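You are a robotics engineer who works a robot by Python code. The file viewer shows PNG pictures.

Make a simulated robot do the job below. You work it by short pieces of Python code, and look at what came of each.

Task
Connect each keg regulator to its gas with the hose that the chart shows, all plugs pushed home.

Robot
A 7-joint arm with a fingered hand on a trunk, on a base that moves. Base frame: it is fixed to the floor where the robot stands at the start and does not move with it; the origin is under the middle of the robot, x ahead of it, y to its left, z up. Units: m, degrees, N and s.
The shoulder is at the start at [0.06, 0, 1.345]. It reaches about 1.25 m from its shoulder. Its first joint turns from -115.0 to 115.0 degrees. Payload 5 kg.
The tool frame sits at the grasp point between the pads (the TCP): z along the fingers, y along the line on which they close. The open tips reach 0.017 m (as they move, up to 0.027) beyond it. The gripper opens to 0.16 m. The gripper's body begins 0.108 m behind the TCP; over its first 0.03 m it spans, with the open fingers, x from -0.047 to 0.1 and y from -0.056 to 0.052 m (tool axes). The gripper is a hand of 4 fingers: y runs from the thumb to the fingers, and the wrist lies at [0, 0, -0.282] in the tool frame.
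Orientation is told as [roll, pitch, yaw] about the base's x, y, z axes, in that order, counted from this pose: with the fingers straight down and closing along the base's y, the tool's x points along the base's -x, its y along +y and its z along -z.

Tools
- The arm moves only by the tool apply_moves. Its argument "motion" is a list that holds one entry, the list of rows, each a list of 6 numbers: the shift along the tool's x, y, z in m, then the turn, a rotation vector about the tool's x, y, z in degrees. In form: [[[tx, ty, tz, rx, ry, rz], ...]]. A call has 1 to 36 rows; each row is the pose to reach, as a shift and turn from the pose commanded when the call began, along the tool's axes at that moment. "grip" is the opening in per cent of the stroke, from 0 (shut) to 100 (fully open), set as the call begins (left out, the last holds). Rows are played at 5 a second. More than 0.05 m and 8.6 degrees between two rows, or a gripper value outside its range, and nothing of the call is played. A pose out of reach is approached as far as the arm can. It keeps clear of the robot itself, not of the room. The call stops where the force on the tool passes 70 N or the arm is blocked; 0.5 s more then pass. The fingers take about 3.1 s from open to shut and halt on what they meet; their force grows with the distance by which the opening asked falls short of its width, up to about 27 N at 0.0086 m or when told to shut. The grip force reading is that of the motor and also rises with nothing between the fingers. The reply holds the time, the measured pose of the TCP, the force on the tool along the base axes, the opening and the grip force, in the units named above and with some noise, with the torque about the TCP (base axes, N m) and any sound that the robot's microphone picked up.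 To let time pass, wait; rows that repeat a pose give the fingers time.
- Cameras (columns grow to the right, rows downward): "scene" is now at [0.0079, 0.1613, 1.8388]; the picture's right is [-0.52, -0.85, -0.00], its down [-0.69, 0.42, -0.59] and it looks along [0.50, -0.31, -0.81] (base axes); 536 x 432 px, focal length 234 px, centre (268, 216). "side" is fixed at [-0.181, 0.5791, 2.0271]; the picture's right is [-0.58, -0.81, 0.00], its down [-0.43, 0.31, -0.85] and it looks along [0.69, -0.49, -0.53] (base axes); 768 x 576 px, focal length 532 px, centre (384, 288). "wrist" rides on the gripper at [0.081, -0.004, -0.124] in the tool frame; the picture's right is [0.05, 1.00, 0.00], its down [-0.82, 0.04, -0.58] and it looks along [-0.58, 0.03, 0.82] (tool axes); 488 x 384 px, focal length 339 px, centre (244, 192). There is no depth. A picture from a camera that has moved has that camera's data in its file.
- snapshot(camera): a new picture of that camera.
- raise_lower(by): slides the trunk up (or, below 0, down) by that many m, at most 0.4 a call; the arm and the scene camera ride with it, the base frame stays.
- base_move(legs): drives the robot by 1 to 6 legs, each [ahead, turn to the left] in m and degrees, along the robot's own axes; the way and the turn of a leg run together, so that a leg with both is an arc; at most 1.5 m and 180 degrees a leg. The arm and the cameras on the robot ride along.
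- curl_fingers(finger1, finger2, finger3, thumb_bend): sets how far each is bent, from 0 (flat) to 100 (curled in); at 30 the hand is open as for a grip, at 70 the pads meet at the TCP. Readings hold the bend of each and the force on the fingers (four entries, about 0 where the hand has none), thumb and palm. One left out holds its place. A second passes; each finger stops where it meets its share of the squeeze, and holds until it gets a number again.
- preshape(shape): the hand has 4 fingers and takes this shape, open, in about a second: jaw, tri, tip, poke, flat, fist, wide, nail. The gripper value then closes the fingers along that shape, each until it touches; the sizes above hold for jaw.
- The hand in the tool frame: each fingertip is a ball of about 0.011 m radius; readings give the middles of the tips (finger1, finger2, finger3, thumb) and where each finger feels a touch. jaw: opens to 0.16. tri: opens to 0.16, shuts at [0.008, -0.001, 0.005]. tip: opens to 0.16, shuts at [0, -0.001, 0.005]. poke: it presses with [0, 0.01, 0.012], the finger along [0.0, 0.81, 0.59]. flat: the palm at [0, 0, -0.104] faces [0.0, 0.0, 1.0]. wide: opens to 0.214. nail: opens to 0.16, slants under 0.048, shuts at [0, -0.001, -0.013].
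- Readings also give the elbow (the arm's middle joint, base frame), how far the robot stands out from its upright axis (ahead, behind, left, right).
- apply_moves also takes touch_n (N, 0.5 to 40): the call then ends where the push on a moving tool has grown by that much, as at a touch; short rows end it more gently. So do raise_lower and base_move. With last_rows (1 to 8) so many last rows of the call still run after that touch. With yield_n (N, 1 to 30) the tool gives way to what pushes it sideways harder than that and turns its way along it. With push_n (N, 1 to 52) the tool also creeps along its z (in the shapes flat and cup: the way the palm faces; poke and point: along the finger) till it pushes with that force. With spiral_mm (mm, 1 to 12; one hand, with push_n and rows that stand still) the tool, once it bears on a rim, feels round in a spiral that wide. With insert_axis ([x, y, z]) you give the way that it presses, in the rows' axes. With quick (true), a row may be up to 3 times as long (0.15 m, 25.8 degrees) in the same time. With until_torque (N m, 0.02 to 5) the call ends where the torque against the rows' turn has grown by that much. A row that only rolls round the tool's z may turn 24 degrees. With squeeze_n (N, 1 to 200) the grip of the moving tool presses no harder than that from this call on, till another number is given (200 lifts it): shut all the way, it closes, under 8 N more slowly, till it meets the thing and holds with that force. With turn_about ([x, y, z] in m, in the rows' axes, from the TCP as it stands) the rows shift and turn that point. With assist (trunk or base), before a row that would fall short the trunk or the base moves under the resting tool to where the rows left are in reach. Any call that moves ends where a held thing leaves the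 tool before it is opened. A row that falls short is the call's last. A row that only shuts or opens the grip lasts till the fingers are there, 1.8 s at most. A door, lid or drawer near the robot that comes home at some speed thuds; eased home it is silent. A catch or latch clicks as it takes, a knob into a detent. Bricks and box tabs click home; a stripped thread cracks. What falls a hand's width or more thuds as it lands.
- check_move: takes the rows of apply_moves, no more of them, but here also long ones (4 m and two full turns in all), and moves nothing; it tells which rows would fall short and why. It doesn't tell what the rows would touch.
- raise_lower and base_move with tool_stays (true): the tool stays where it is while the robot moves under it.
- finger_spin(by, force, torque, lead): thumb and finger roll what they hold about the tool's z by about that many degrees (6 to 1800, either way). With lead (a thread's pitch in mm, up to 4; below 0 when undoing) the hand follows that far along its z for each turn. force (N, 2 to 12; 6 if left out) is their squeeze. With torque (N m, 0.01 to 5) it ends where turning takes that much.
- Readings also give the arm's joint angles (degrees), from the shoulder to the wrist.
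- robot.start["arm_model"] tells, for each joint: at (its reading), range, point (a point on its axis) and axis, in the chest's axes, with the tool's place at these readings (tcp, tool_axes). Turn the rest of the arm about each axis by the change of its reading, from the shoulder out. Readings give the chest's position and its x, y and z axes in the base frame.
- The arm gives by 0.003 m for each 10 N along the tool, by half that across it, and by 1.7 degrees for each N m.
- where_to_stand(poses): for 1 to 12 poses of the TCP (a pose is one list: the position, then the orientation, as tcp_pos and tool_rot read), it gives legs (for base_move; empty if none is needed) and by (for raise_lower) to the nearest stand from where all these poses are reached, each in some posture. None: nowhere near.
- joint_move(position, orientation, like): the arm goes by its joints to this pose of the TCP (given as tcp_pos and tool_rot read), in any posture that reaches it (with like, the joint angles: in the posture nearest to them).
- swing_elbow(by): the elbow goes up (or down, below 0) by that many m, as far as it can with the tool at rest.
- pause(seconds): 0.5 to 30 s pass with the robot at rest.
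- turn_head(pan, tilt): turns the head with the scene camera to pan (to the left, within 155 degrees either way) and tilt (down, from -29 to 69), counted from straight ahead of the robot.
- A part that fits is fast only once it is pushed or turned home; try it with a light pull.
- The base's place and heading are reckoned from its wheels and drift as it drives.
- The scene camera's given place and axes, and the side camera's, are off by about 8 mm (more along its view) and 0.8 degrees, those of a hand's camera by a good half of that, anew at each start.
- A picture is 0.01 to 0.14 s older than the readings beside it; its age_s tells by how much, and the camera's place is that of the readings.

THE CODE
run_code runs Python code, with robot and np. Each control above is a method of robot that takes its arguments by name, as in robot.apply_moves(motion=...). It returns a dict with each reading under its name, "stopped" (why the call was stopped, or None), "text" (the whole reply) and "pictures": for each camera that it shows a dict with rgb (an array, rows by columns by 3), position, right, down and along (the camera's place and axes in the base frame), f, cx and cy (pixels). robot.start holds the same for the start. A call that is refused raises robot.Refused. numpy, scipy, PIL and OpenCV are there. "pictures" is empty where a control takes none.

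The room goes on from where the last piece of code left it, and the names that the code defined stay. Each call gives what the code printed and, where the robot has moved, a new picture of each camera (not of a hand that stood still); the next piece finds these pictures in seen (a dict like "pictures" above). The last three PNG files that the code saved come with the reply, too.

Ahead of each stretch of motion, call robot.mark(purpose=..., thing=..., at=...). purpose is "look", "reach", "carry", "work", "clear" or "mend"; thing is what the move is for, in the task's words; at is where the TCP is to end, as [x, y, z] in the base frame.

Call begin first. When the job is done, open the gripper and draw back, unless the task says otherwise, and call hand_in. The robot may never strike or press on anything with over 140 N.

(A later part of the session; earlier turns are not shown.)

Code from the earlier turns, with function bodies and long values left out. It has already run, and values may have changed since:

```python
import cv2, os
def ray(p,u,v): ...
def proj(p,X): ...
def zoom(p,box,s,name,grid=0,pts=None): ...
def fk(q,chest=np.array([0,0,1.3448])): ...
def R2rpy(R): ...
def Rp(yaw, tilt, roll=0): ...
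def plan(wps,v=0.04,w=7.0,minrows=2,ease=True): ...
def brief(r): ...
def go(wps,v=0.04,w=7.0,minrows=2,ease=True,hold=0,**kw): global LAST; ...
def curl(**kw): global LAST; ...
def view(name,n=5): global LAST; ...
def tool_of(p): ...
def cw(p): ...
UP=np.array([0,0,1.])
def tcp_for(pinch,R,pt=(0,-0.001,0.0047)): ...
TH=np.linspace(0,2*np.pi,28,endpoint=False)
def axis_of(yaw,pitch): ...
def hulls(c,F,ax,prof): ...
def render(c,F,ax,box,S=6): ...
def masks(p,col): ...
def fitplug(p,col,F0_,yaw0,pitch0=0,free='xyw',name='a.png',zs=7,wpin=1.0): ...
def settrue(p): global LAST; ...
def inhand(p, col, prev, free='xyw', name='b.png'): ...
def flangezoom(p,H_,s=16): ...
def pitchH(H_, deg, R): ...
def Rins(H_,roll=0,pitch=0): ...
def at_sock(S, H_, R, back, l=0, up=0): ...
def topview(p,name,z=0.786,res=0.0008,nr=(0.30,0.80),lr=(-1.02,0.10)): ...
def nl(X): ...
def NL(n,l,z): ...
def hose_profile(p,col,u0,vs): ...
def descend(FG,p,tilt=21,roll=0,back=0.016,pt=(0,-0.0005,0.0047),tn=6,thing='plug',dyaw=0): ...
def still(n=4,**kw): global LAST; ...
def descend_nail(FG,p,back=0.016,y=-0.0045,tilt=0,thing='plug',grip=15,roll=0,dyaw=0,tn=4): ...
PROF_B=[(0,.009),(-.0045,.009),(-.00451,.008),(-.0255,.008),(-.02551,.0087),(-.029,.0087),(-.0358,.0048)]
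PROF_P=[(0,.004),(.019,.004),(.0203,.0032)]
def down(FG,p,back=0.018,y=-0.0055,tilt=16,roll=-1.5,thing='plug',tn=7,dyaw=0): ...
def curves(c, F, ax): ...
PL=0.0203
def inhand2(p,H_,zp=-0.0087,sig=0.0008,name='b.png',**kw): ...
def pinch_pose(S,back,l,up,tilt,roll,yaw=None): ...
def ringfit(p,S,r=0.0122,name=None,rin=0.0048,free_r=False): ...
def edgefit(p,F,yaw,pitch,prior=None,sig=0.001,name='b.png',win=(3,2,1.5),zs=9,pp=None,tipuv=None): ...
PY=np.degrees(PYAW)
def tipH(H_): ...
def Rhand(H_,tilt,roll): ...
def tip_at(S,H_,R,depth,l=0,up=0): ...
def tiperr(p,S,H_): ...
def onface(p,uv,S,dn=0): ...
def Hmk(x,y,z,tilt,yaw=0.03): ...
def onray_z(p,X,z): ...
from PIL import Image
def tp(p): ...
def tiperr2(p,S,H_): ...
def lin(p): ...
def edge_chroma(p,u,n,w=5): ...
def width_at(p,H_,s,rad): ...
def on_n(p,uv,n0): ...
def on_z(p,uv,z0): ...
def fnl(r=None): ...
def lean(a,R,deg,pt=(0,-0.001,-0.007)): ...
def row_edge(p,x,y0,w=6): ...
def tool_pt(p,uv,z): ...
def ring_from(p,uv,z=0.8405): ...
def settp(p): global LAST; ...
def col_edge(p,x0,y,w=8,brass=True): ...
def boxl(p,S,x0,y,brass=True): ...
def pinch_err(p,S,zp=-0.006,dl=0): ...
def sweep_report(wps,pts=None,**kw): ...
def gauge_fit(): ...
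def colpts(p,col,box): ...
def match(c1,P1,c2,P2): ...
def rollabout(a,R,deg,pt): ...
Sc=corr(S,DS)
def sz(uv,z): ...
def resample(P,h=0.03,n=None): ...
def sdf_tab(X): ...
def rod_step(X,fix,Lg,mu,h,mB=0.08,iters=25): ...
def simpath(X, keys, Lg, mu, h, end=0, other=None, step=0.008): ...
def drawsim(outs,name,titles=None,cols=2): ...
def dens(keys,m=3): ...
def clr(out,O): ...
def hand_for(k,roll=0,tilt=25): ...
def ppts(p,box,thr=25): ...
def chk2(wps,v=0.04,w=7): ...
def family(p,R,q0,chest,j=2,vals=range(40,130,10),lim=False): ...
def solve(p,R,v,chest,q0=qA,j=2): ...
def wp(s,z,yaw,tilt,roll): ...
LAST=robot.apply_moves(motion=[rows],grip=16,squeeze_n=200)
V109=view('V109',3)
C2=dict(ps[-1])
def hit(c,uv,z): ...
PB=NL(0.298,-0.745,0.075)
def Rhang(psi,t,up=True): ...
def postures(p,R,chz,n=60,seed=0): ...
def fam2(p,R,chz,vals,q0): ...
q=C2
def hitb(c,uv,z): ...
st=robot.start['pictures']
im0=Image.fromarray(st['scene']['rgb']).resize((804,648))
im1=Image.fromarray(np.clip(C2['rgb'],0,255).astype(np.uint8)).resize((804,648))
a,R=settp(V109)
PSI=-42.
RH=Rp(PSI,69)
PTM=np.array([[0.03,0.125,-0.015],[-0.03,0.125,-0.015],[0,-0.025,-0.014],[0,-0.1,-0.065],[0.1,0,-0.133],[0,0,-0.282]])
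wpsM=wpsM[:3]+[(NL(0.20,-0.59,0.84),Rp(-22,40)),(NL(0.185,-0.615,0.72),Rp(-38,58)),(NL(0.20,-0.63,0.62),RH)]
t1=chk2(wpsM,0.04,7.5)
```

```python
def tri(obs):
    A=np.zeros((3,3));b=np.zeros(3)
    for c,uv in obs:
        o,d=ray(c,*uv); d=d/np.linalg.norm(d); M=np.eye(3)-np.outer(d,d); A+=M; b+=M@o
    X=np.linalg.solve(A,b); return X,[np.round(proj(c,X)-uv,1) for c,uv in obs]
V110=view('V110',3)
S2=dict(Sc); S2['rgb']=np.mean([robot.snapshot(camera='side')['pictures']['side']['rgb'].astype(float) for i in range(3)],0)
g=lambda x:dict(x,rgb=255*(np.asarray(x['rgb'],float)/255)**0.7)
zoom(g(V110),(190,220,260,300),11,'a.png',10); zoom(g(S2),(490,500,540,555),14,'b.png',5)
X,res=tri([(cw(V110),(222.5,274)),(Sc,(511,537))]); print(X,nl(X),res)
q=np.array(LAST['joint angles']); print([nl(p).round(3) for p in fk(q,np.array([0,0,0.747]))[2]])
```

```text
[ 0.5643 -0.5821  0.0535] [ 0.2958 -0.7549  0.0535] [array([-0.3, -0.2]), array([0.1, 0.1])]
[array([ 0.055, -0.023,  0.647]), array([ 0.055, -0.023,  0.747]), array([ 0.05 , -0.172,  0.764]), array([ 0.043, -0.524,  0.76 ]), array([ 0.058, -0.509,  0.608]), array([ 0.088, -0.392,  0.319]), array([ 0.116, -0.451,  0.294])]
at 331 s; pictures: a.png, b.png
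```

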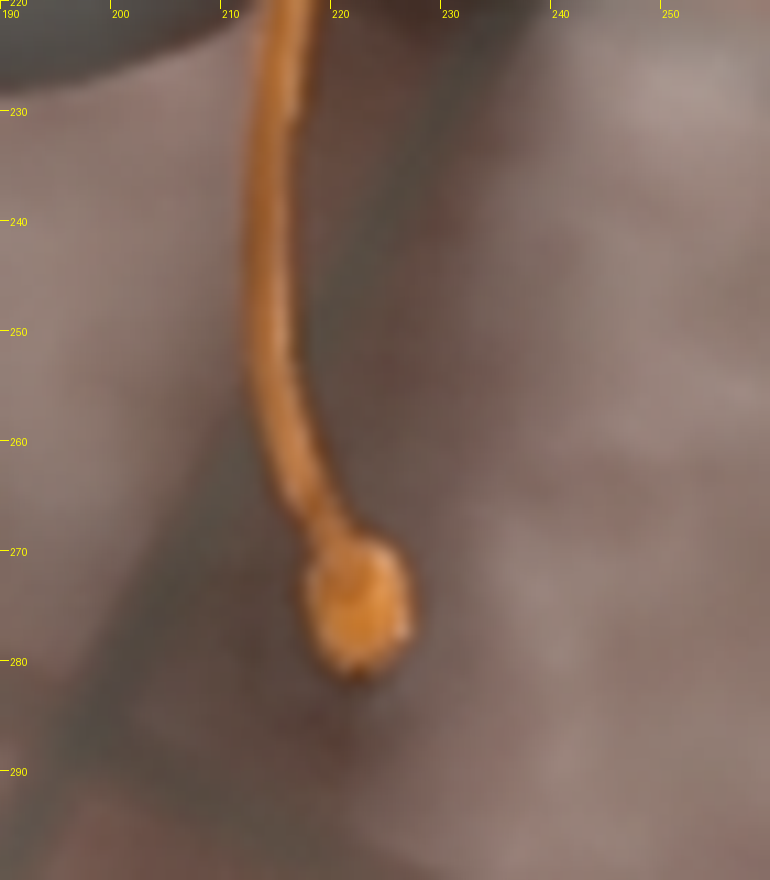

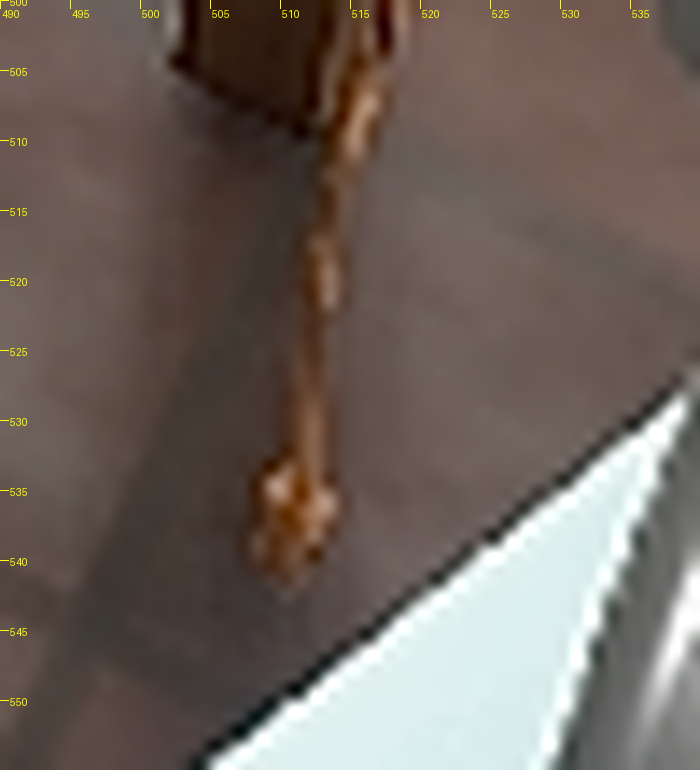

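```python
LAST=robot.raise_lower(by=-0.4); brief(LAST); print(LAST['chest position'])
V111=view('V111',5)
zoom(g(V111),(0,0,488,384),2,'b.png',50,pts=[proj(cw(V111),X)])
```

```text
stopped None | time 336.1 | tcp_pos [0.4293, -0.5043, 0.2171] | tool_rot [-1.4, 69.0, 136.6] | wrist_force [-0.3, 0.1, -0.1] | wrist_torque [0.0, 0.0, 0.02] | gripper_width 0.027 | finger_force 0.0 | bend [2.0, 69.0, 2.0, 54.0] | finger forces [0.0, 0.1, 0.0, 0.0, 0.0, 0.0] | fingertips [[0.0299, 0.1234, -0.0146], [-0.0004, 0.0247, -0.0117], [-0.0305, 0.1253, -0.0155], [-0.0005, -0.0259, -0.0141]] | joint angles [69.2, 83.4, 5.6, 118.6, 157.5, 86.8, -103.9] | 
[0.0005, -0.0002, 0.7452]
at 336 s; pictures: scene, wrist, side, b.png
```

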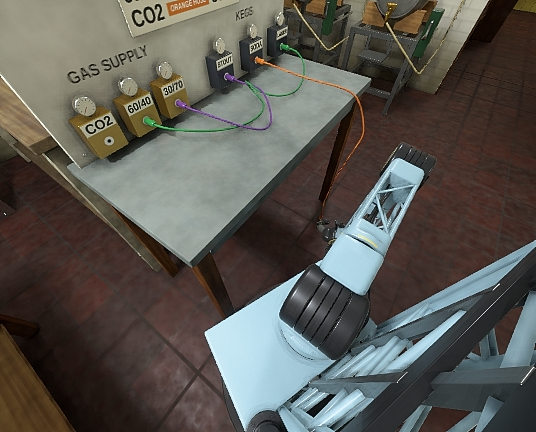

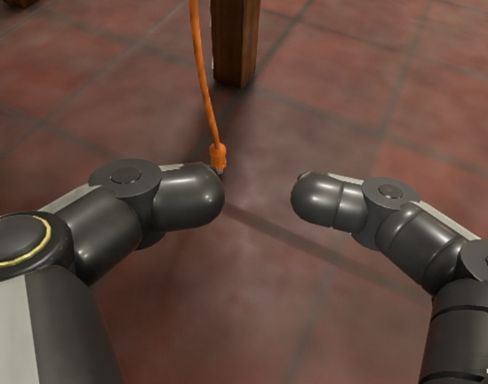

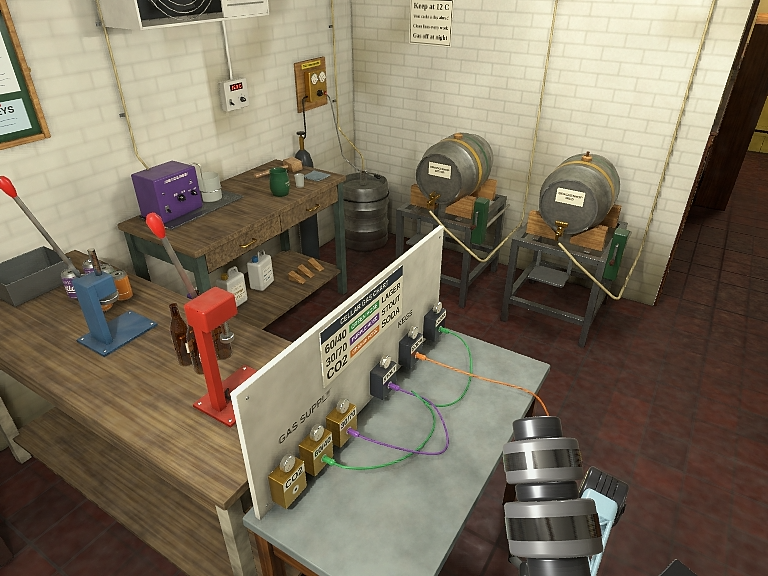

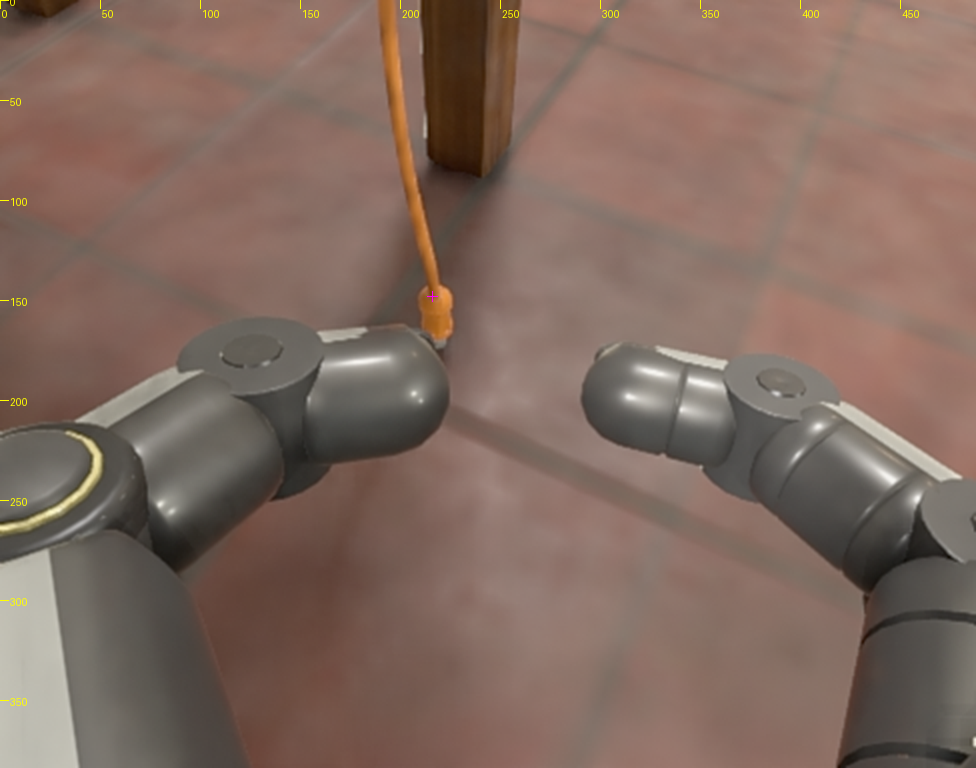

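```python
print(PROF_B,PROF_P,PL)
zoom(g(V111),(195,115,245,190),13,'a.png',5)
X2,res=tri([(cw(V110),(222.3,274.8)),(cw(V111),(218.2,157))]); print(X2,nl(X2),res)
print('leg foot',tri([(cw(V110),(233.5,218)),(cw(V111),(242,88))]))
```

```text
[(0, 0.009), (-0.0045, 0.009), (-0.00451, 0.008), (-0.0255, 0.008), (-0.02551, 0.0087), (-0.029, 0.0087), (-0.0358, 0.0048)] [(0, 0.004), (0.019, 0.004), (0.0203, 0.0032)] 0.0203
[ 0.5682 -0.586   0.0317] [ 0.2979 -0.76    0.0317] [array([ 0.4, -0. ]), array([-0.7,  0. ])]
leg foot (array([ 0.6689, -0.7056,  0.0014]), [array([1.5, 0.1]), array([-2.5, -0.2])])
at 336 s; pictures: a.png
```

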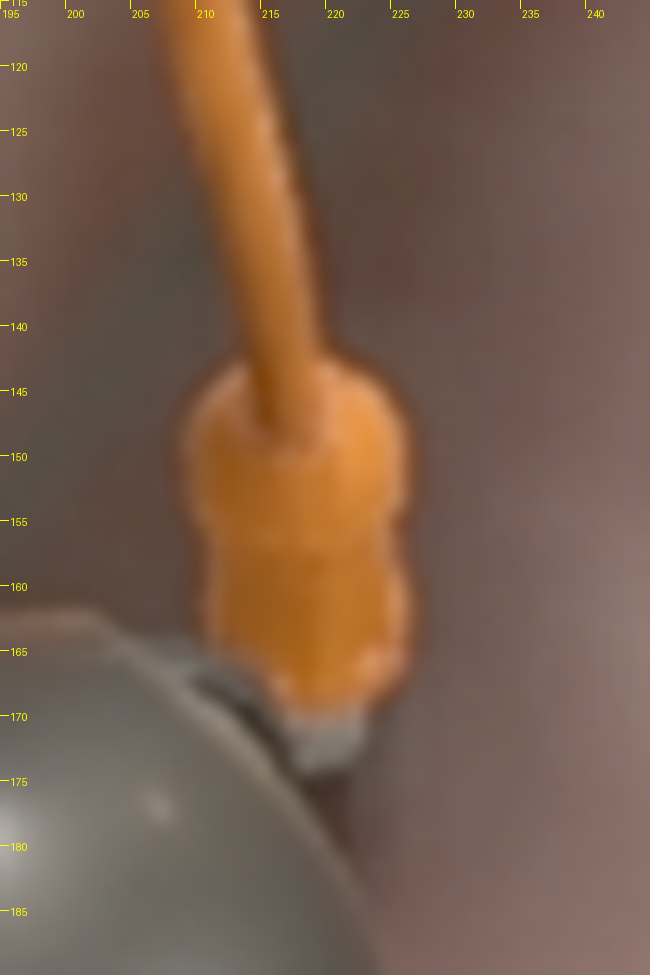

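```python
PROF_H=[(-0.0358,0.003),(-0.056,0.003)]
def basis(ax):
    r=np.eye(3)[np.argmin(np.abs(ax))]; e1=np.cross(ax,r); e1/=np.linalg.norm(e1); return e1,np.cross(ax,e1)
def hulls2(c,F,ax,prof):
    e1,e2=basis(ax); circ=np.cos(TH)[:,None]*e1+np.sin(TH)[:,None]*e2
    rings=[proj(c,F+s*ax+r*circ) for s,r in prof]
    return [cv2.convexHull(np.vstack([rings[i],rings[i+1]]).astype(np.float32))[:,0] for i in range(len(prof)-1)]
def render2(c,F,ax,box,S=8):
    w,h=box[2]-box[0],box[3]-box[1]; m=np.zeros((h*S,w*S),np.uint8)
    for prof in (PROF_B,PROF_H):
        for H_ in hulls2(c,F,ax,prof): cv2.fillConvexPoly(m,np.round(((H_-box[:2])*S-0.5)*16).astype(np.int32),255,cv2.LINE_AA,4)
    m=cv2.erode(m,np.ones((3,3),np.uint8)).astype(np.float32)/255
    return cv2.GaussianBlur(cv2.resize(m,(w,h),interpolation=cv2.INTER_AREA),(0,0),0.9)
def omask(p,box):
    a=np.asarray(p['rgb'],np.float32); k=a[...,0]-a[...,2]; sub=k[box[1]:box[3],box[0]:box[2]]
    hi=np.percentile(sub[sub>0.5*np.percentile(sub,99)],50); lo=np.percentile(sub[sub<0.4*hi],65)
    M=np.clip((k-lo)/(hi-lo),0,1)
    grey=((a.max(2)-a.min(2))<0.12*a.max(2)+4)&(a.max(2)<135)
    W=1-cv2.dilate(grey.astype(np.uint8),np.ones((3,3),np.uint8)).astype(np.float32)
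    return M,W
def fit5(views,F,ax,name='a.png',zs=8,extra=None,useW=True,pad=8,tips=None):
    F=np.array(F,float); ax=np.array(ax,float)/np.linalg.norm(ax); e1,e2=basis(ax); D=[]
    for p in views:
        c=cw(p); allp=np.vstack(hulls2(c,F,ax,PROF_B)); box=np.r_[np.maximum(allp.min(0)-pad,0),np.minimum(allp.max(0)+pad,[488,384])].astype(int)
        M,W=omask(p,box); sl=(slice(box[1],box[3]),slice(box[0],box[2])); D.append((c,box,M[sl],W[sl] if useW else 1))
    def un(x):
        a_=ax+e1*x[3]*0.05+e2*x[4]*0.05; a_/=np.linalg.norm(a_); return F-ax*0.015+x[:3]*0.001+a_*0.015,a_
    def f(x):
        F_,a_=un(x); r=[((render2(c,F_,a_,box)-M)*W).ravel() for c,box,M,W in D]
        if extra: r.append(np.atleast_1d(extra(F_,a_)))
        return np.concatenate(r)
    x=np.zeros(5)
    for it in range(30):
        r0=f(x); J=np.array([(f(x+0.2*e)-f(x-0.2*e))/0.4 for e in np.eye(5)]).T
        dx=-np.linalg.solve(J.T@J+0.05*np.eye(5),J.T@r0); x+=np.clip(dx,-2,2)
        if np.abs(dx).max()<0.02: break
    F_,a_=un(x)
    if name:
        ims=[]
        for p,(c,box,M,W) in zip(views,D):
            u=proj(c,F_-a_*0.012).astype(int); hw=int(max(box[2]-box[0],box[3]-box[1])*0.75); bx=(u[0]-hw,u[1]-hw,u[0]+hw,u[1]+hw); s=700/(2*hw)
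            im=np.array(zoom(dict(p,rgb=255*(np.clip(p['rgb'],0,255)/255)**0.75),bx,s,None,10).resize((700,700)))
            for prof in (PROF_B,PROF_P):
                for H_ in hulls2(c,F_,a_,prof): cv2.polylines(im,[np.round((H_-bx[:2])*s).astype(np.int32)],True,(0,80,255),1)
            ims.append(im)
        Image.fromarray(np.hstack(ims)).save(name)
    return F_,a_
FH,AH=fit5([V110,V111],X2-UP*0.015,-UP,useW=False); FH,AH=fit5([V110,V111],FH,AH,useW=False)
print(FH,nl(FH),'axis nlz',nl(AH),'tip z',(FH+AH*PL)[2])
```

```text
[ 0.5668 -0.5877  0.0199] [ 0.2959 -0.7609  0.0199] axis nlz [-0.0232 -0.0648 -0.9976] tip z -0.0003448084011848859
at 336 s; pictures: a.png
```

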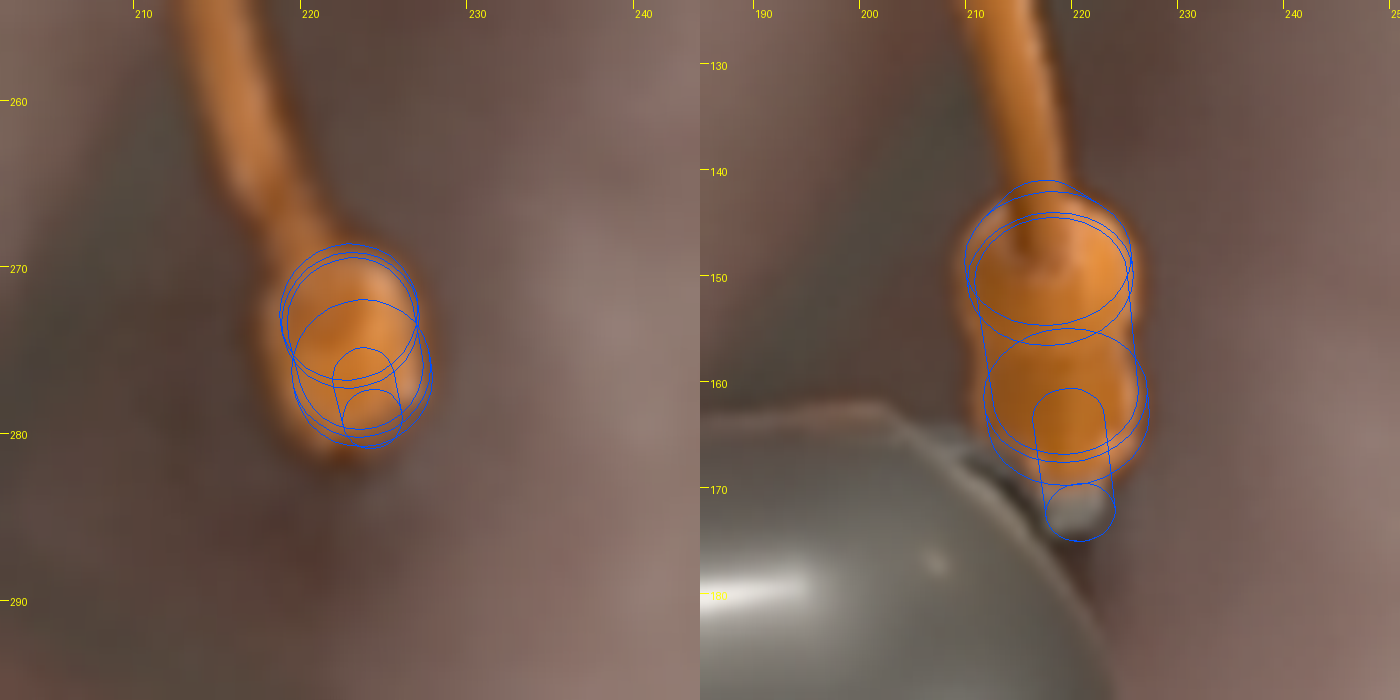

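```python
def Rgrasp(ax,psi,slope):
    z=np.array([np.cos(np.radians(psi))*np.cos(np.radians(slope)),np.sin(np.radians(psi))*np.cos(np.radians(slope)),-np.sin(np.radians(slope))])
    y=np.cross(ax,z); y/=np.linalg.norm(y); x=np.cross(y,z)
    if x@ax>0: x,y=-x,-y
    return np.c_[x,y,z]
a,R=settp(V111); off=a-tool_of(V111)[0]
RG=Rgrasp(AH,-43,22); print('axis in tool',RG.T@AH, R2rpy(RG))
PT_=np.array([0,-0.0012,-0.0095])
TG=FH+off-AH*0.020-RG@PT_
Tpre=TG-RG[:,2]*0.035
print([np.round(TG+RG@q,3) for q in PTM])
wps=[(Tpre-RG[:,2]*0.04+UP*0.04,RG),(Tpre,RG)]
t1=chk2(wps+[(TG,RG)],0.025,5); print(t1)
if t1.startswith('every'):
    go(wps,v=0.025,w=5)
    V112=view('V112',6)
    FH2,AH2=fit5([V112],FH,AH,extra=lambda F,a:((F+a*PL)[2]-0.0003)/0.0003); FH2,AH2=fit5([V112],FH2,AH2,extra=lambda F,a:((F+a*PL)[2]-0.0003)/0.0003)
    print(FH2,nl(FH2),'axis nlz',nl(AH2),'tip z',(FH2+AH2*PL)[2])
```

```text
axis in tool [-0.9077  0.      0.4196] [  7.4306  67.8038 145.0178]
[array([ 0.488, -0.683,  0.077]), array([ 0.469, -0.67 ,  0.021]), array([ 0.579, -0.566,  0.041]), array([ 0.595, -0.478,  0.057]), array([ 0.513, -0.531,  0.18 ]), array([ 0.381, -0.415,  0.143])]
every row is in reach
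stopped None | time 338.7 | tcp_pos [0.5491, -0.5697, 0.0501] | tool_rot [7.0, 67.9, 144.8] | wrist_force [0.5, 0.5, 1.2] | wrist_torque [0.01, 0.01, -0.02] | gripper_width 0.027 | finger_force 0.0 | bend [2.0, 69.0, 2.0, 54.0] | finger forces [0.0, 0.0, 0.0, 0.0, 0.0, 0.0] | fingertips [[0.0299, 0.1234, -0.0146], [-0.0004, 0.0247, -0.0117], [-0.0305, 0.1253, -0.0155], [-0.0005, -0.0259, -0.0141]] | joint angles [72.8, 103.4, 19.7, 84.4, 155.7, 66.0, -115.5] | 
[ 0.5659 -0.587   0.0207] [ 0.2954 -0.76    0.0207] axis nlz [ 0.0235 -0.079  -0.9966] tip z 0.00045958514863731967
at 339 s; pictures: scene, wrist, side, a.png
```

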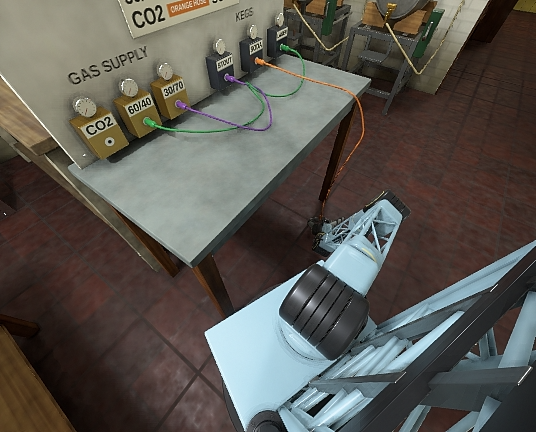

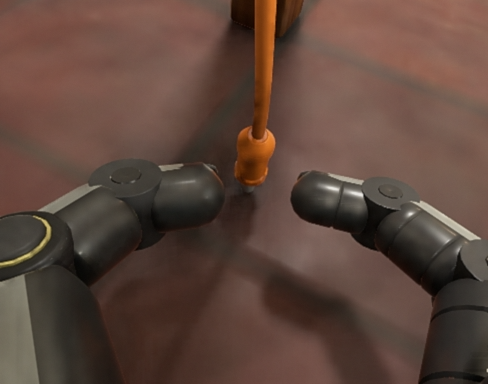

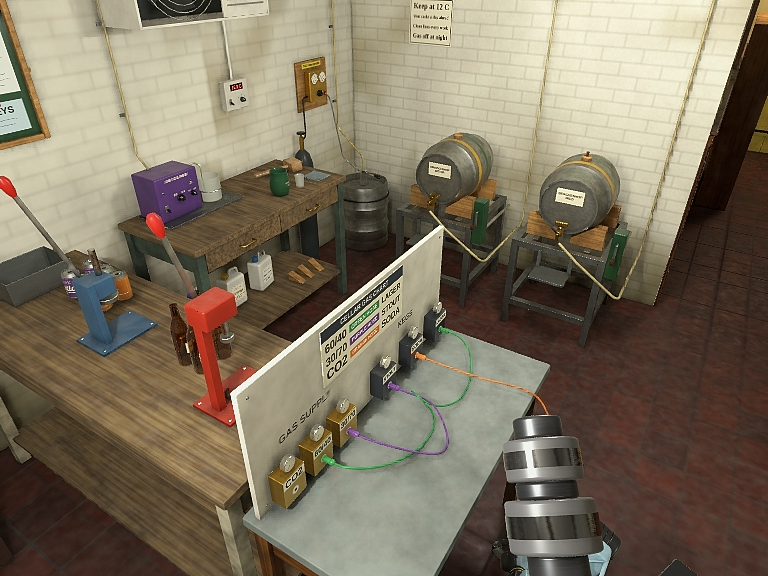

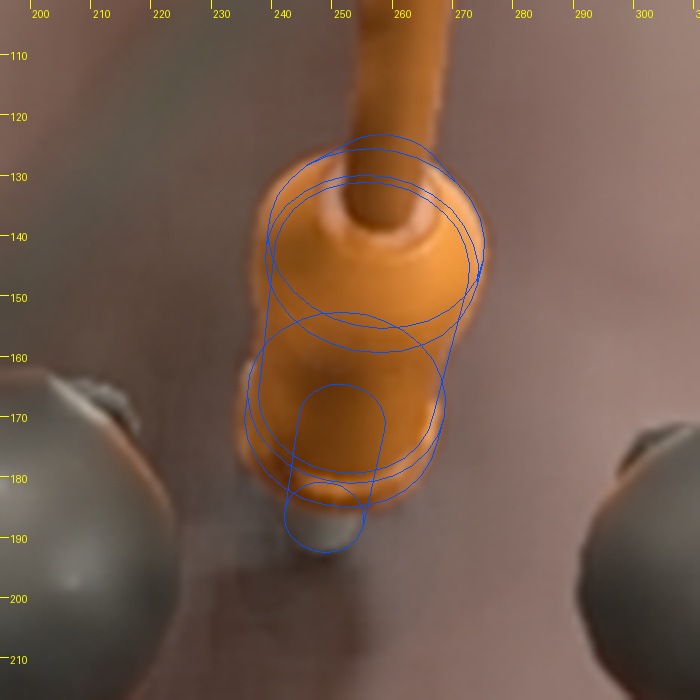

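```python
def omask(p,box):
    a=np.asarray(p['rgb'],np.float32); k=(a[...,0]-a[...,2])/(a[...,0]+a[...,2]+30); sub=k[box[1]:box[3],box[0]:box[2]]
    hi=np.percentile(sub[sub>0.7*np.percentile(sub,97)],30); lo=np.percentile(sub[sub<0.6*hi],60)
    M=np.clip((k-lo)/(hi-lo),0,1)
    grey=((a.max(2)-a.min(2))<0.12*a.max(2)+4)&(a.max(2)<135)
    W=1-cv2.dilate(grey.astype(np.uint8),np.ones((3,3),np.uint8)).astype(np.float32)
    return M,W
ex=lambda F,a:((F+a*PL)[2]-0.0003)/0.0003
FH2,AH2=fit5([V112],FH2,AH2,extra=ex,useW=False); print(nl(FH2),nl(AH2))
FH3,AH3=fit5([V112],FH2,AH2,useW=False,name='b.png'); print('free depth',nl(FH3),nl(AH3))
FH4,AH4=fit5([V111,V112],FH2,AH2,useW=False,name=None); print('2 views',nl(FH4),nl(AH4))
a,R=settp(V112); off=a-tool_of(V112)[0]; print('off',off)
print('in tool now',R.T@(FH2+off-a),R.T@AH2)
RG=Rgrasp(AH2,-43,21); TG=FH2+off-AH2*0.020-RG@PT_
print(RG.T@AH2,[np.round(TG+RG@q,3) for q in np.vstack([PTM,[[-0.03,0.111,-0.004],[-0.03,0.095,0.005],[-0.05,0.05,-0.108]]])])
```

```text
[ 0.2955 -0.7591  0.0207] [ 0.0245 -0.0796 -0.9965]
free depth [ 0.2947 -0.7567  0.0251] [ 0.0399 -0.1269 -0.9911]
2 views [ 0.2948 -0.7571  0.0245] [ 0.0352 -0.1176 -0.9924]
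off [ 0.001  -0.0001 -0.0004]
in tool now [-0.0186 -0.0011  0.034 ] [-0.8921 -0.0328  0.4506]
[-0.9008  0.      0.4343] [array([ 0.484, -0.681,  0.072]), array([ 0.468, -0.667,  0.016]), array([ 0.579, -0.565,  0.042]), array([ 0.595, -0.477,  0.059]), array([ 0.508, -0.531,  0.178]), array([ 0.379, -0.412,  0.138]), array([ 0.485, -0.664,  0.011]), array([ 0.502, -0.658,  0.008]), array([ 0.45 , -0.548,  0.029])]
at 339 s; pictures: a.png, b.png
```

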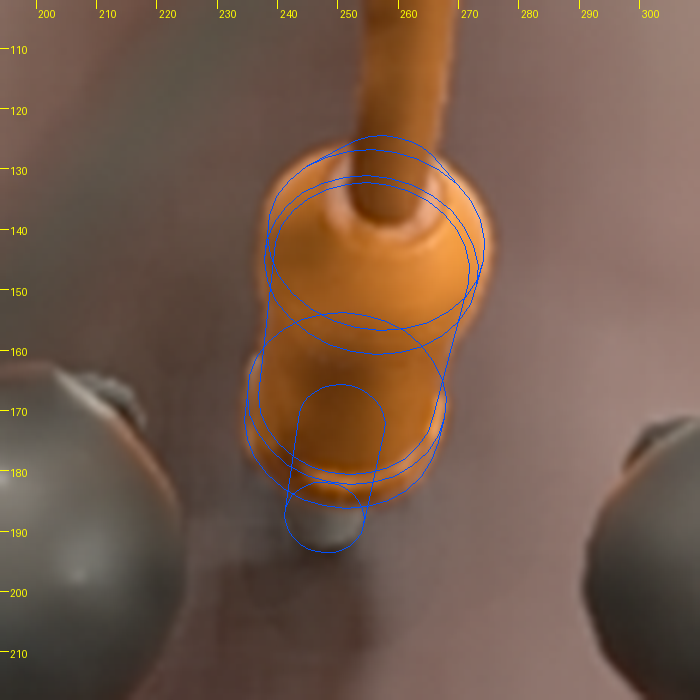

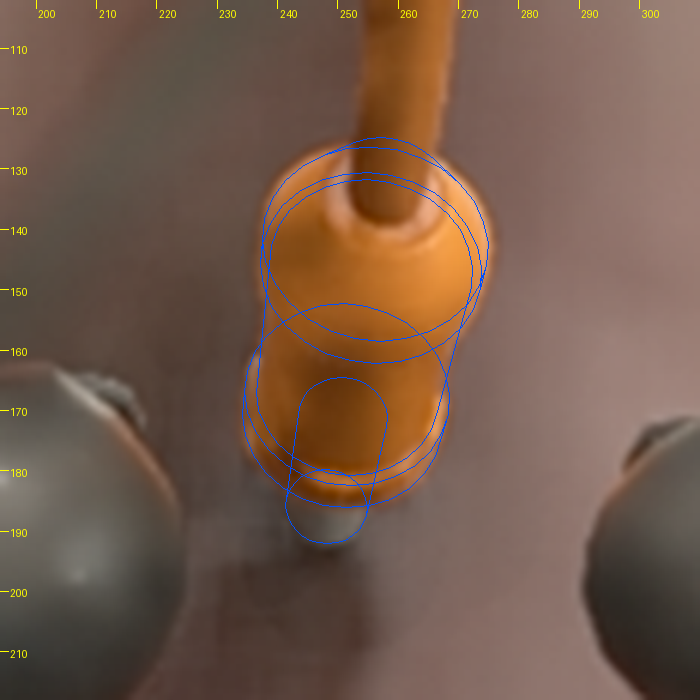

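```python
Fm=0.6*FH2+0.4*FH3; Am=0.6*AH2+0.4*AH3; Am/=np.linalg.norm(Am)
Ar=0.6*Am+0.4*AH; Ar/=np.linalg.norm(Ar)
RG=Rgrasp(Ar,-43,20); TG=Fm+off-Am*0.0195-RG@PT_
print(RG.T@Am,[np.round(TG+RG@q,3)[2] for q in np.vstack([PTM,[[-0.03,0.111,-0.004],[-0.03,0.095,0.005],[-0.05,0.05,-0.108]]])])
go([(TG,RG)],v=0.005,w=2,touch_n=4)
V113=view('V113',6)
F5,A5=fit5([V113],Fm,Am,useW=True); F5,A5=fit5([V113],F5,A5,useW=True)
a,R=tool_of(V113); print(nl(F5),nl(A5)); 
def rep(F,A,a,R):
    f=R.T@(F-a); x=R.T@A; s=f[0]/x[0]; print('front',f.round(4),'axis',x.round(3),'tilt',np.degrees(np.arctan2(x[2],-x[0])).round(1),'pinch',(f-x*s).round(4),'behind front',round(s,4)); return f,x
rep(F5,A5,a,R); F6,A6=fit5([V112,V113],F5,A5,name='b.png'); rep(F6,A6,a,R); rep(FH2,AH2,a,R)
```

```text
[-0.8996 -0.0139  0.4365] [np.float64(0.075), np.float64(0.019), np.float64(0.042), np.float64(0.058), np.float64(0.178), np.float64(0.135), np.float64(0.014), np.float64(0.011), np.float64(0.03)]
stopped None | time 340.9 | tcp_pos [0.5704, -0.592, 0.037] | tool_rot [5.1, 69.9, 142.2] | wrist_force [-0.1, -0.5, 0.3] | wrist_torque [0.05, 0.01, -0.01] | gripper_width 0.027 | finger_force 0.0 | bend [2.0, 69.0, 2.0, 54.0] | finger forces [0.1, 0.0, 0.0, 0.0, 0.0, 0.0] | fingertips [[0.0299, 0.1234, -0.0146], [-0.0004, 0.0247, -0.0117], [-0.0305, 0.1253, -0.0155], [-0.0005, -0.0259, -0.0141]] | joint angles [74.4, 107.2, 23.8, 77.7, 152.6, 62.9, -116.3] | 
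[ 0.2958 -0.7579  0.0242] [ 0.0347 -0.105  -0.9939]
front [-0.015  -0.0028 -0.003 ] axis [-0.897 -0.018  0.441] tilt 26.2 pinch [ 0.     -0.0025 -0.0104] behind front 0.0167
front [-0.0165 -0.0025 -0.0018] axis [-0.903 -0.019  0.429] tilt 25.4 pinch [ 0.     -0.0022 -0.0097] behind front 0.0182
front [-0.018  -0.0021 -0.0008] axis [-0.909 -0.02   0.416] tilt 24.6 pinch [ 0.     -0.0017 -0.0091] behind front 0.0198
at 341 s; pictures: scene, wrist, side, a.png, b.png
```

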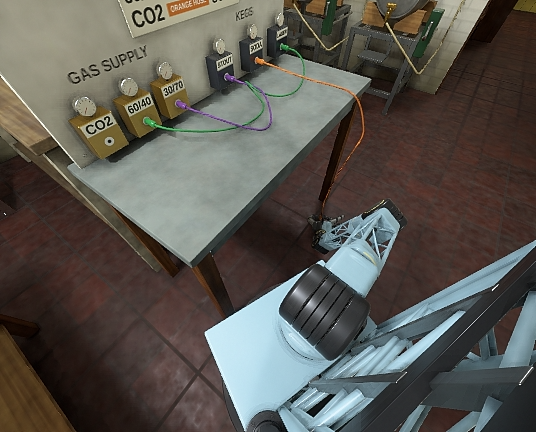

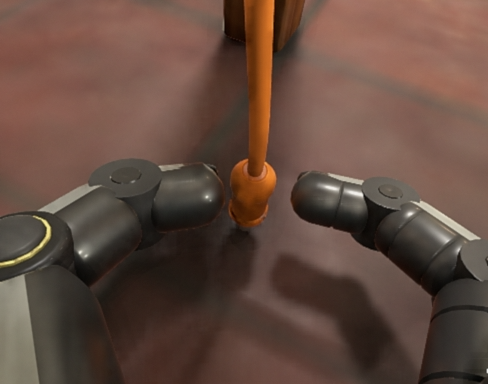

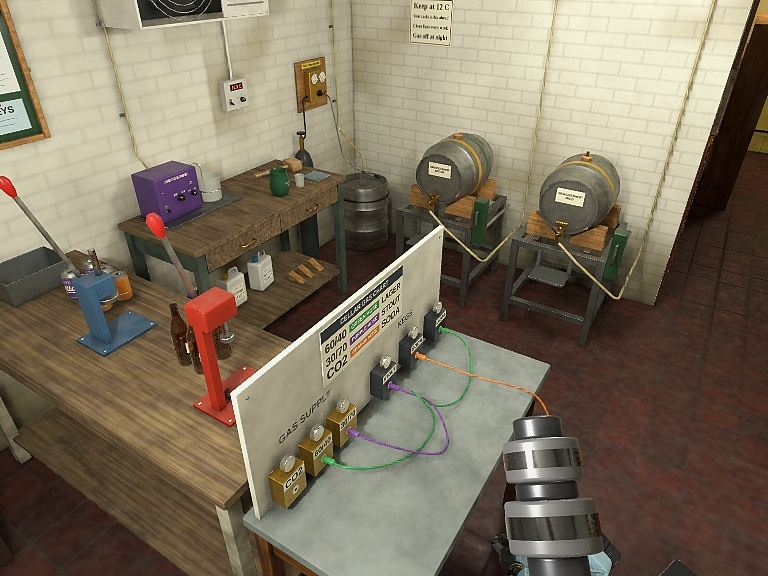

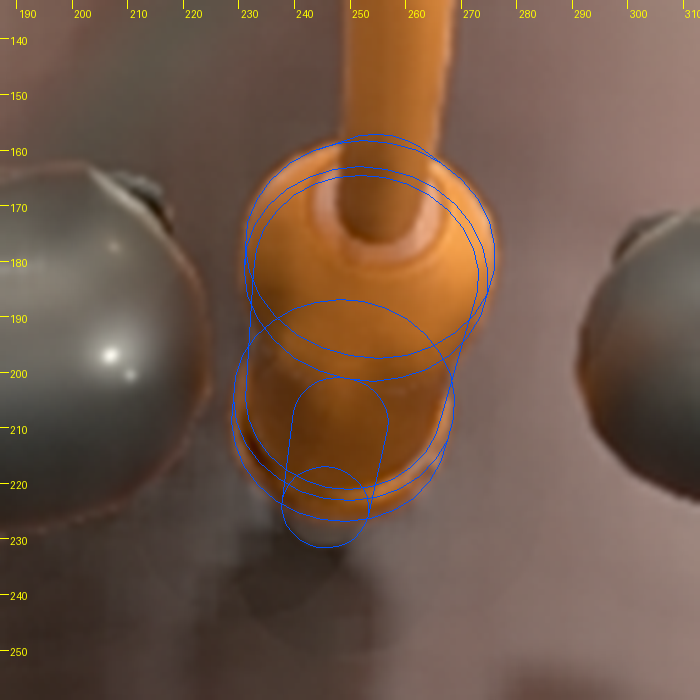

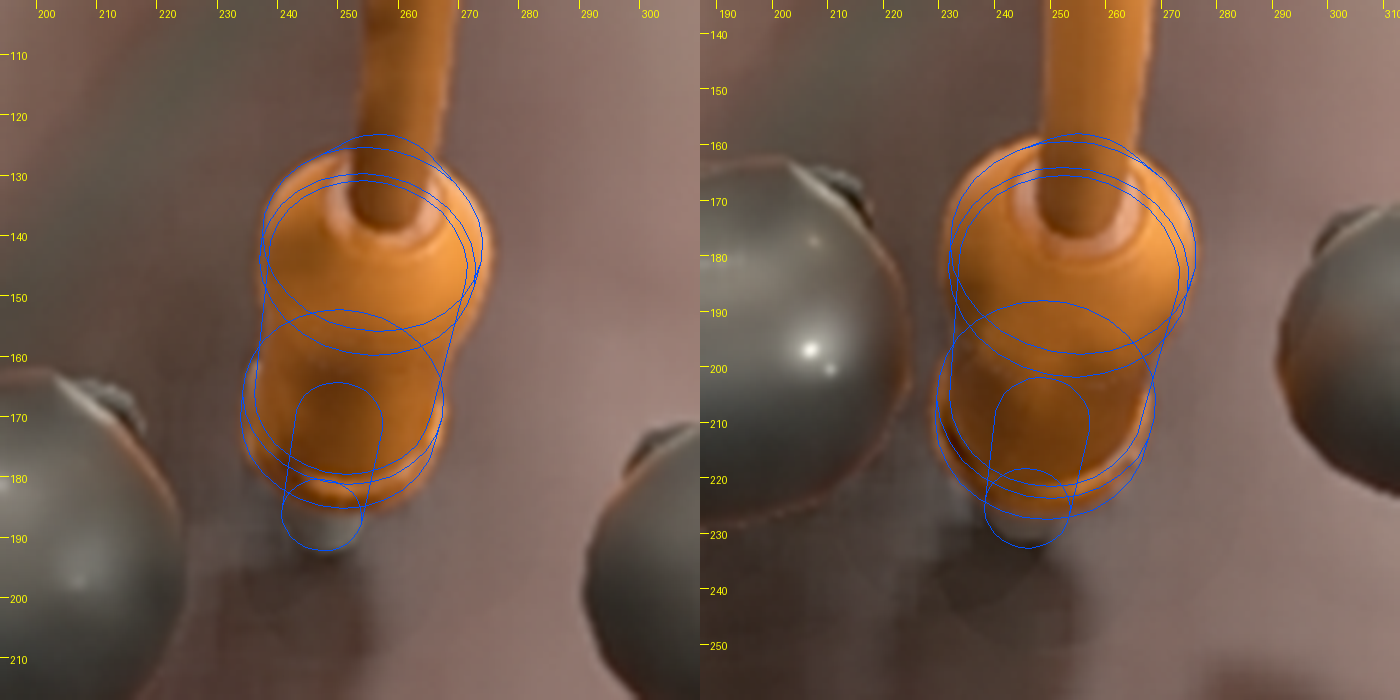

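```python
LAST=robot.apply_moves(motion=[[[0,-0.0016,0,0,0,0]]*7],grip=0,squeeze_n=200); brief(LAST)
if LAST['finger forces'][1]>10: curl(finger1=27)
V114=view('V114',6)
F7,A7=fit5([V114],F6,A6); F7,A7=fit5([V114],F7,A7)
a,R=tool_of(V114); HB=rep(F7,A7,a,R)
```

```text
stopped None | time 342.8 | tcp_pos [0.5712, -0.5902, 0.0364] | tool_rot [5.1, 69.9, 142.2] | wrist_force [-0.1, 0.9, -0.4] | wrist_torque [0.02, 0.0, -0.01] | gripper_width 0.0105 | finger_force 26.4 | bend [21.0, 73.0, 19.0, 57.0] | finger forces [0.1, 21.1, 0.1, 0.1, 21.0, 0.0] | fingertips [[0.0301, 0.1025, 0.0011], [-0.0002, 0.0148, -0.013], [-0.0308, 0.1041, 0.0014], [-0.0007, -0.0193, -0.0139]] | joint angles [74.3, 107.2, 23.8, 77.8, 152.8, 63.0, -116.4] | 
  >> mean force: [0.2, -0.04, 0.16]
  >> touch: [-, [-0.0031, 0.0068, -0.0072], -, [-0.0018, -0.0104, -0.0081]]
stopped None | time 343.7 | tcp_pos [0.5712, -0.5902, 0.0364] | tool_rot [5.1, 69.9, 142.2] | wrist_force [-0.8, 0.3, -1.0] | wrist_torque [0.03, 0.01, -0.02] | gripper_width 0.1042 | finger_force 20.7 | bend [26.0, 73.0, 24.0, 57.0] | finger forces [0.1, 21.1, 0.0, 0.0, 21.1, 0.0] | fingertips [[0.0299, 0.0951, 0.0051], [-0.0002, 0.0148, -0.013], [-0.0299, 0.0983, 0.0028], [-0.0007, -0.0193, -0.0139]] | joint angles [74.3, 107.2, 23.8, 77.8, 152.8, 63.0, -116.4] | 
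  >> mean force: [-0.1, -0.12, -0.27]
  >> touch: [-, [-0.0034, 0.0066, -0.0081], -, [-0.0019, -0.0094, -0.0082]]
front [-0.0164 -0.001  -0.0017] axis [-0.916 -0.008  0.401] tilt 23.6 pinch [ 0.     -0.0009 -0.0089] behind front 0.0179
at 344 s; pictures: scene, wrist, side, a.png
```

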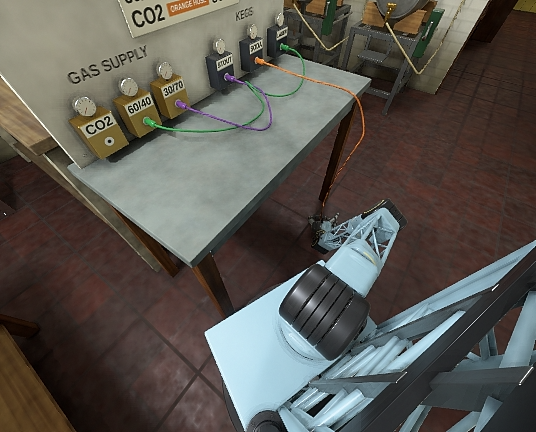

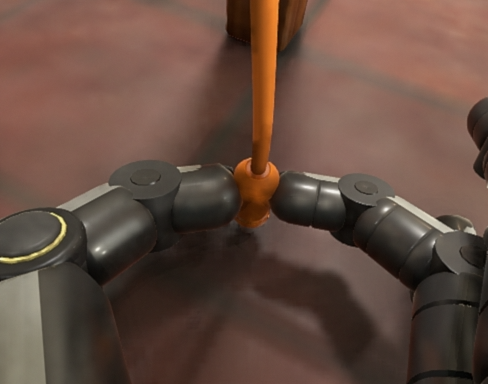

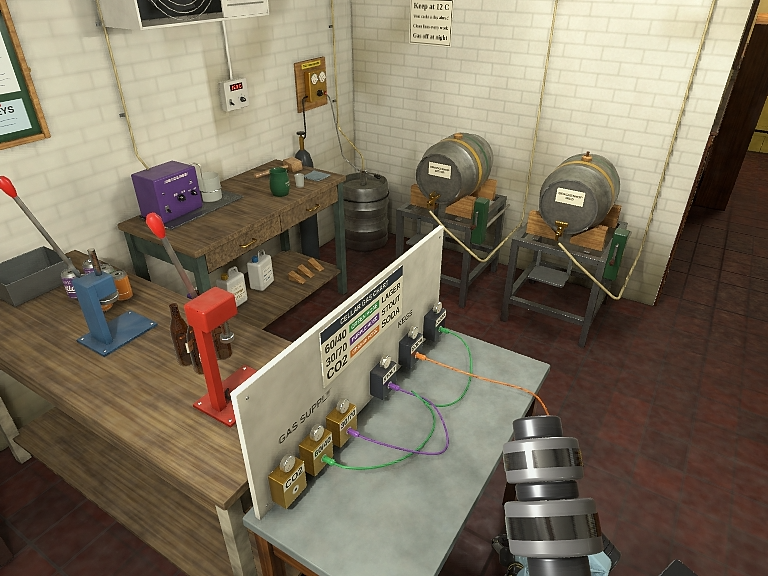

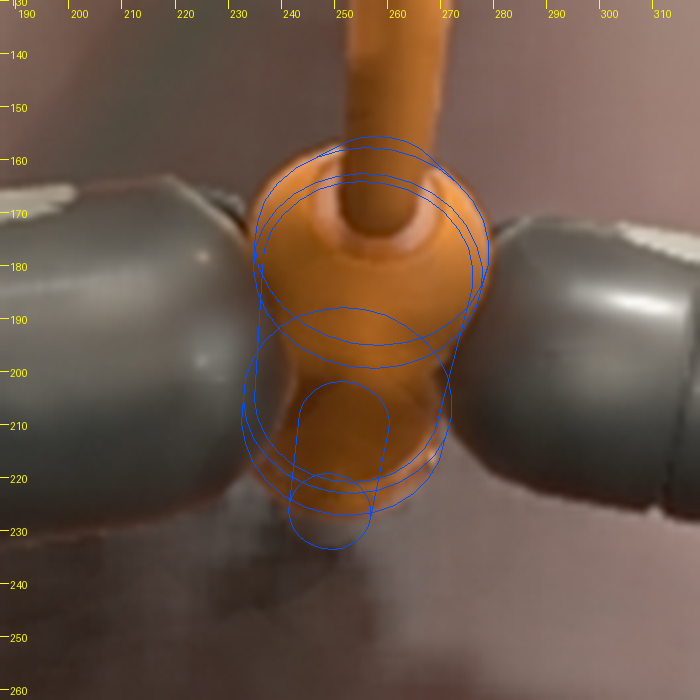

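```python
a,R=settp(V114)
KA=[((0.285,-0.735,0.085),-43,63),((0.245,-0.66,0.17),-43,46),((0.20,-0.57,0.26),-44,28),((0.17,-0.50,0.33),-46,12)]
wpsL=[(NL(*k),Rp(ps,t)) for k,ps,t in KA]
print(chk2(wpsL,0.018,4.2),len(plan(wpsL,0.018,4.2)))
sweep_report(wpsL,np.array([[0.03,0.095,0.005],[-0.03,0.098,0.003],[0,-0.1,-0.065],[0.1,0,-0.133],[0,0,-0.282]]),v=0.05,w=8)
# rod model
P0=np.array([(0.724,-0.69,0.8405),(0.69,-0.69,0.8405),(0.55,-0.72,0.81),(0.40,-0.76,0.79),(0.33,-0.77,0.785),(0.26,-0.77,0.74),(0.245,-0.765,0.62),(0.27,-0.76,0.4),(0.295,-0.757,0.15),(0.296,-0.758,0.02)])
Xh,h2=resample(P0); oth={0:Xh[0].copy(),1:Xh[0]-np.array([h2,0,0])}; print(len(Xh),h2*(len(Xh)-1))
def key(k,ps,t): return k+(ps+180-PY,-(t+24))
keys=[(0.296,-0.758,0.02,114,-90),(0.296,-0.758,0.021,114,-92)]+[key(*x) for x in KA]+[key((0.17,-0.50,0.73),-46,12),(0.2,-0.45,0.86,100,-15),(0.33,-0.30,0.90,75,0),(0.50,-0.13,0.88,35,0),(0.64,-0.045,0.85,5,0),(0.727,-0.041,0.8405,0,0)]
o=simpath(Xh,keys,0.1,0.4,h2,end=1,other=oth,step=0.012)
im=np.full((520,1300,3),255,np.uint8)
for i,X_ in enumerate(o):
    col=(int(255*i/len(o)),80,255-int(255*i/len(o)))
    cv2.polylines(im,[np.c_[(0.1-X_[:,1])*500,(0.95-X_[:,2])*500].astype(np.int32)],False,col,1)
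    cv2.polylines(im,[np.c_[650+(0.1-X_[:,1])*500,(0.8-X_[:,0])*500].astype(np.int32)],False,col,1)
    t=np.diff(X_,axis=0); t/=np.linalg.norm(t,axis=1)[:,None]; print(i,'bend at plug deg',np.degrees(np.arccos(t[-1]@t[-2])).round(0))
cv2.line(im,(15,85),(530,85),(0,0,0),1); cv2.line(im,(665,236),(1180,236),(0,0,0),1)
Image.fromarray(im).save('a.png')
```

```text
would fall short: row 8, 9, 10, 11, 12, 13, 14, 15, 16, 17, 18, 19, 20, 21, 22, 23, 24, 25, 26 (row 8: joint 5 at its end (1 is at the shoulder); short by 0.016 m and 2.0 degrees; another posture of the arm reaches the last pose; with assist the robot looks for a place from which the rows are in reach) 26
[ 216 -811   79] [ 203 -791   24] [ 362 -660   72] [ 263 -677  193] [ 189 -518  155]
[ 208 -795  104] [ 194 -771   51] [ 354 -645  106] [ 257 -670  226] [ 183 -508  202]
[ 195 -771  135] [ 179 -741   85] [ 342 -622  147] [ 249 -659  268] [ 176 -496  263]
[ 181 -744  164] [ 162 -710  119] [ 328 -597  185] [ 241 -647  305] [ 168 -484  320]
[ 166 -717  193] [ 145 -678  152] [ 315 -572  221] [ 233 -634  340] [ 161 -473  374]
[ 151 -688  220] [ 129 -646  184] [ 302 -548  256] [ 225 -620  372] [ 155 -463  425]
[ 136 -659  247] [ 113 -613  216] [ 289 -523  290] [ 216 -606  401] [ 150 -454  472]
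[ 121 -628  275] [  97 -580  249] [ 278 -498  324] [ 209 -592  429] [ 148 -448  517]
[ 107 -598  301] [  83 -546  283] [ 268 -476  357] [ 202 -580  455] [ 148 -446  562]
[  97 -574  322] [  73 -521  309] [ 261 -459  382] [ 198 -570  473] [ 148 -445  592]
[  93 -563  331] [  68 -509  321] [ 258 -451  394] [ 195 -565  481] [ 149 -445  606]
42 1.2204170057653534
0 bend at plug deg 1.0
1 bend at plug deg 16.0
2 bend at plug deg 30.0
3 bend at plug deg 37.0
4 bend at plug deg 39.0
5 bend at plug deg 37.0
6 bend at plug deg 56.0
7 bend at plug deg 48.0
8 bend at plug deg 37.0
9 bend at plug deg 18.0
10 bend at plug deg 23.0
11 bend at plug deg 24.0
at 344 s; pictures: scene, wrist, side, a.png
```

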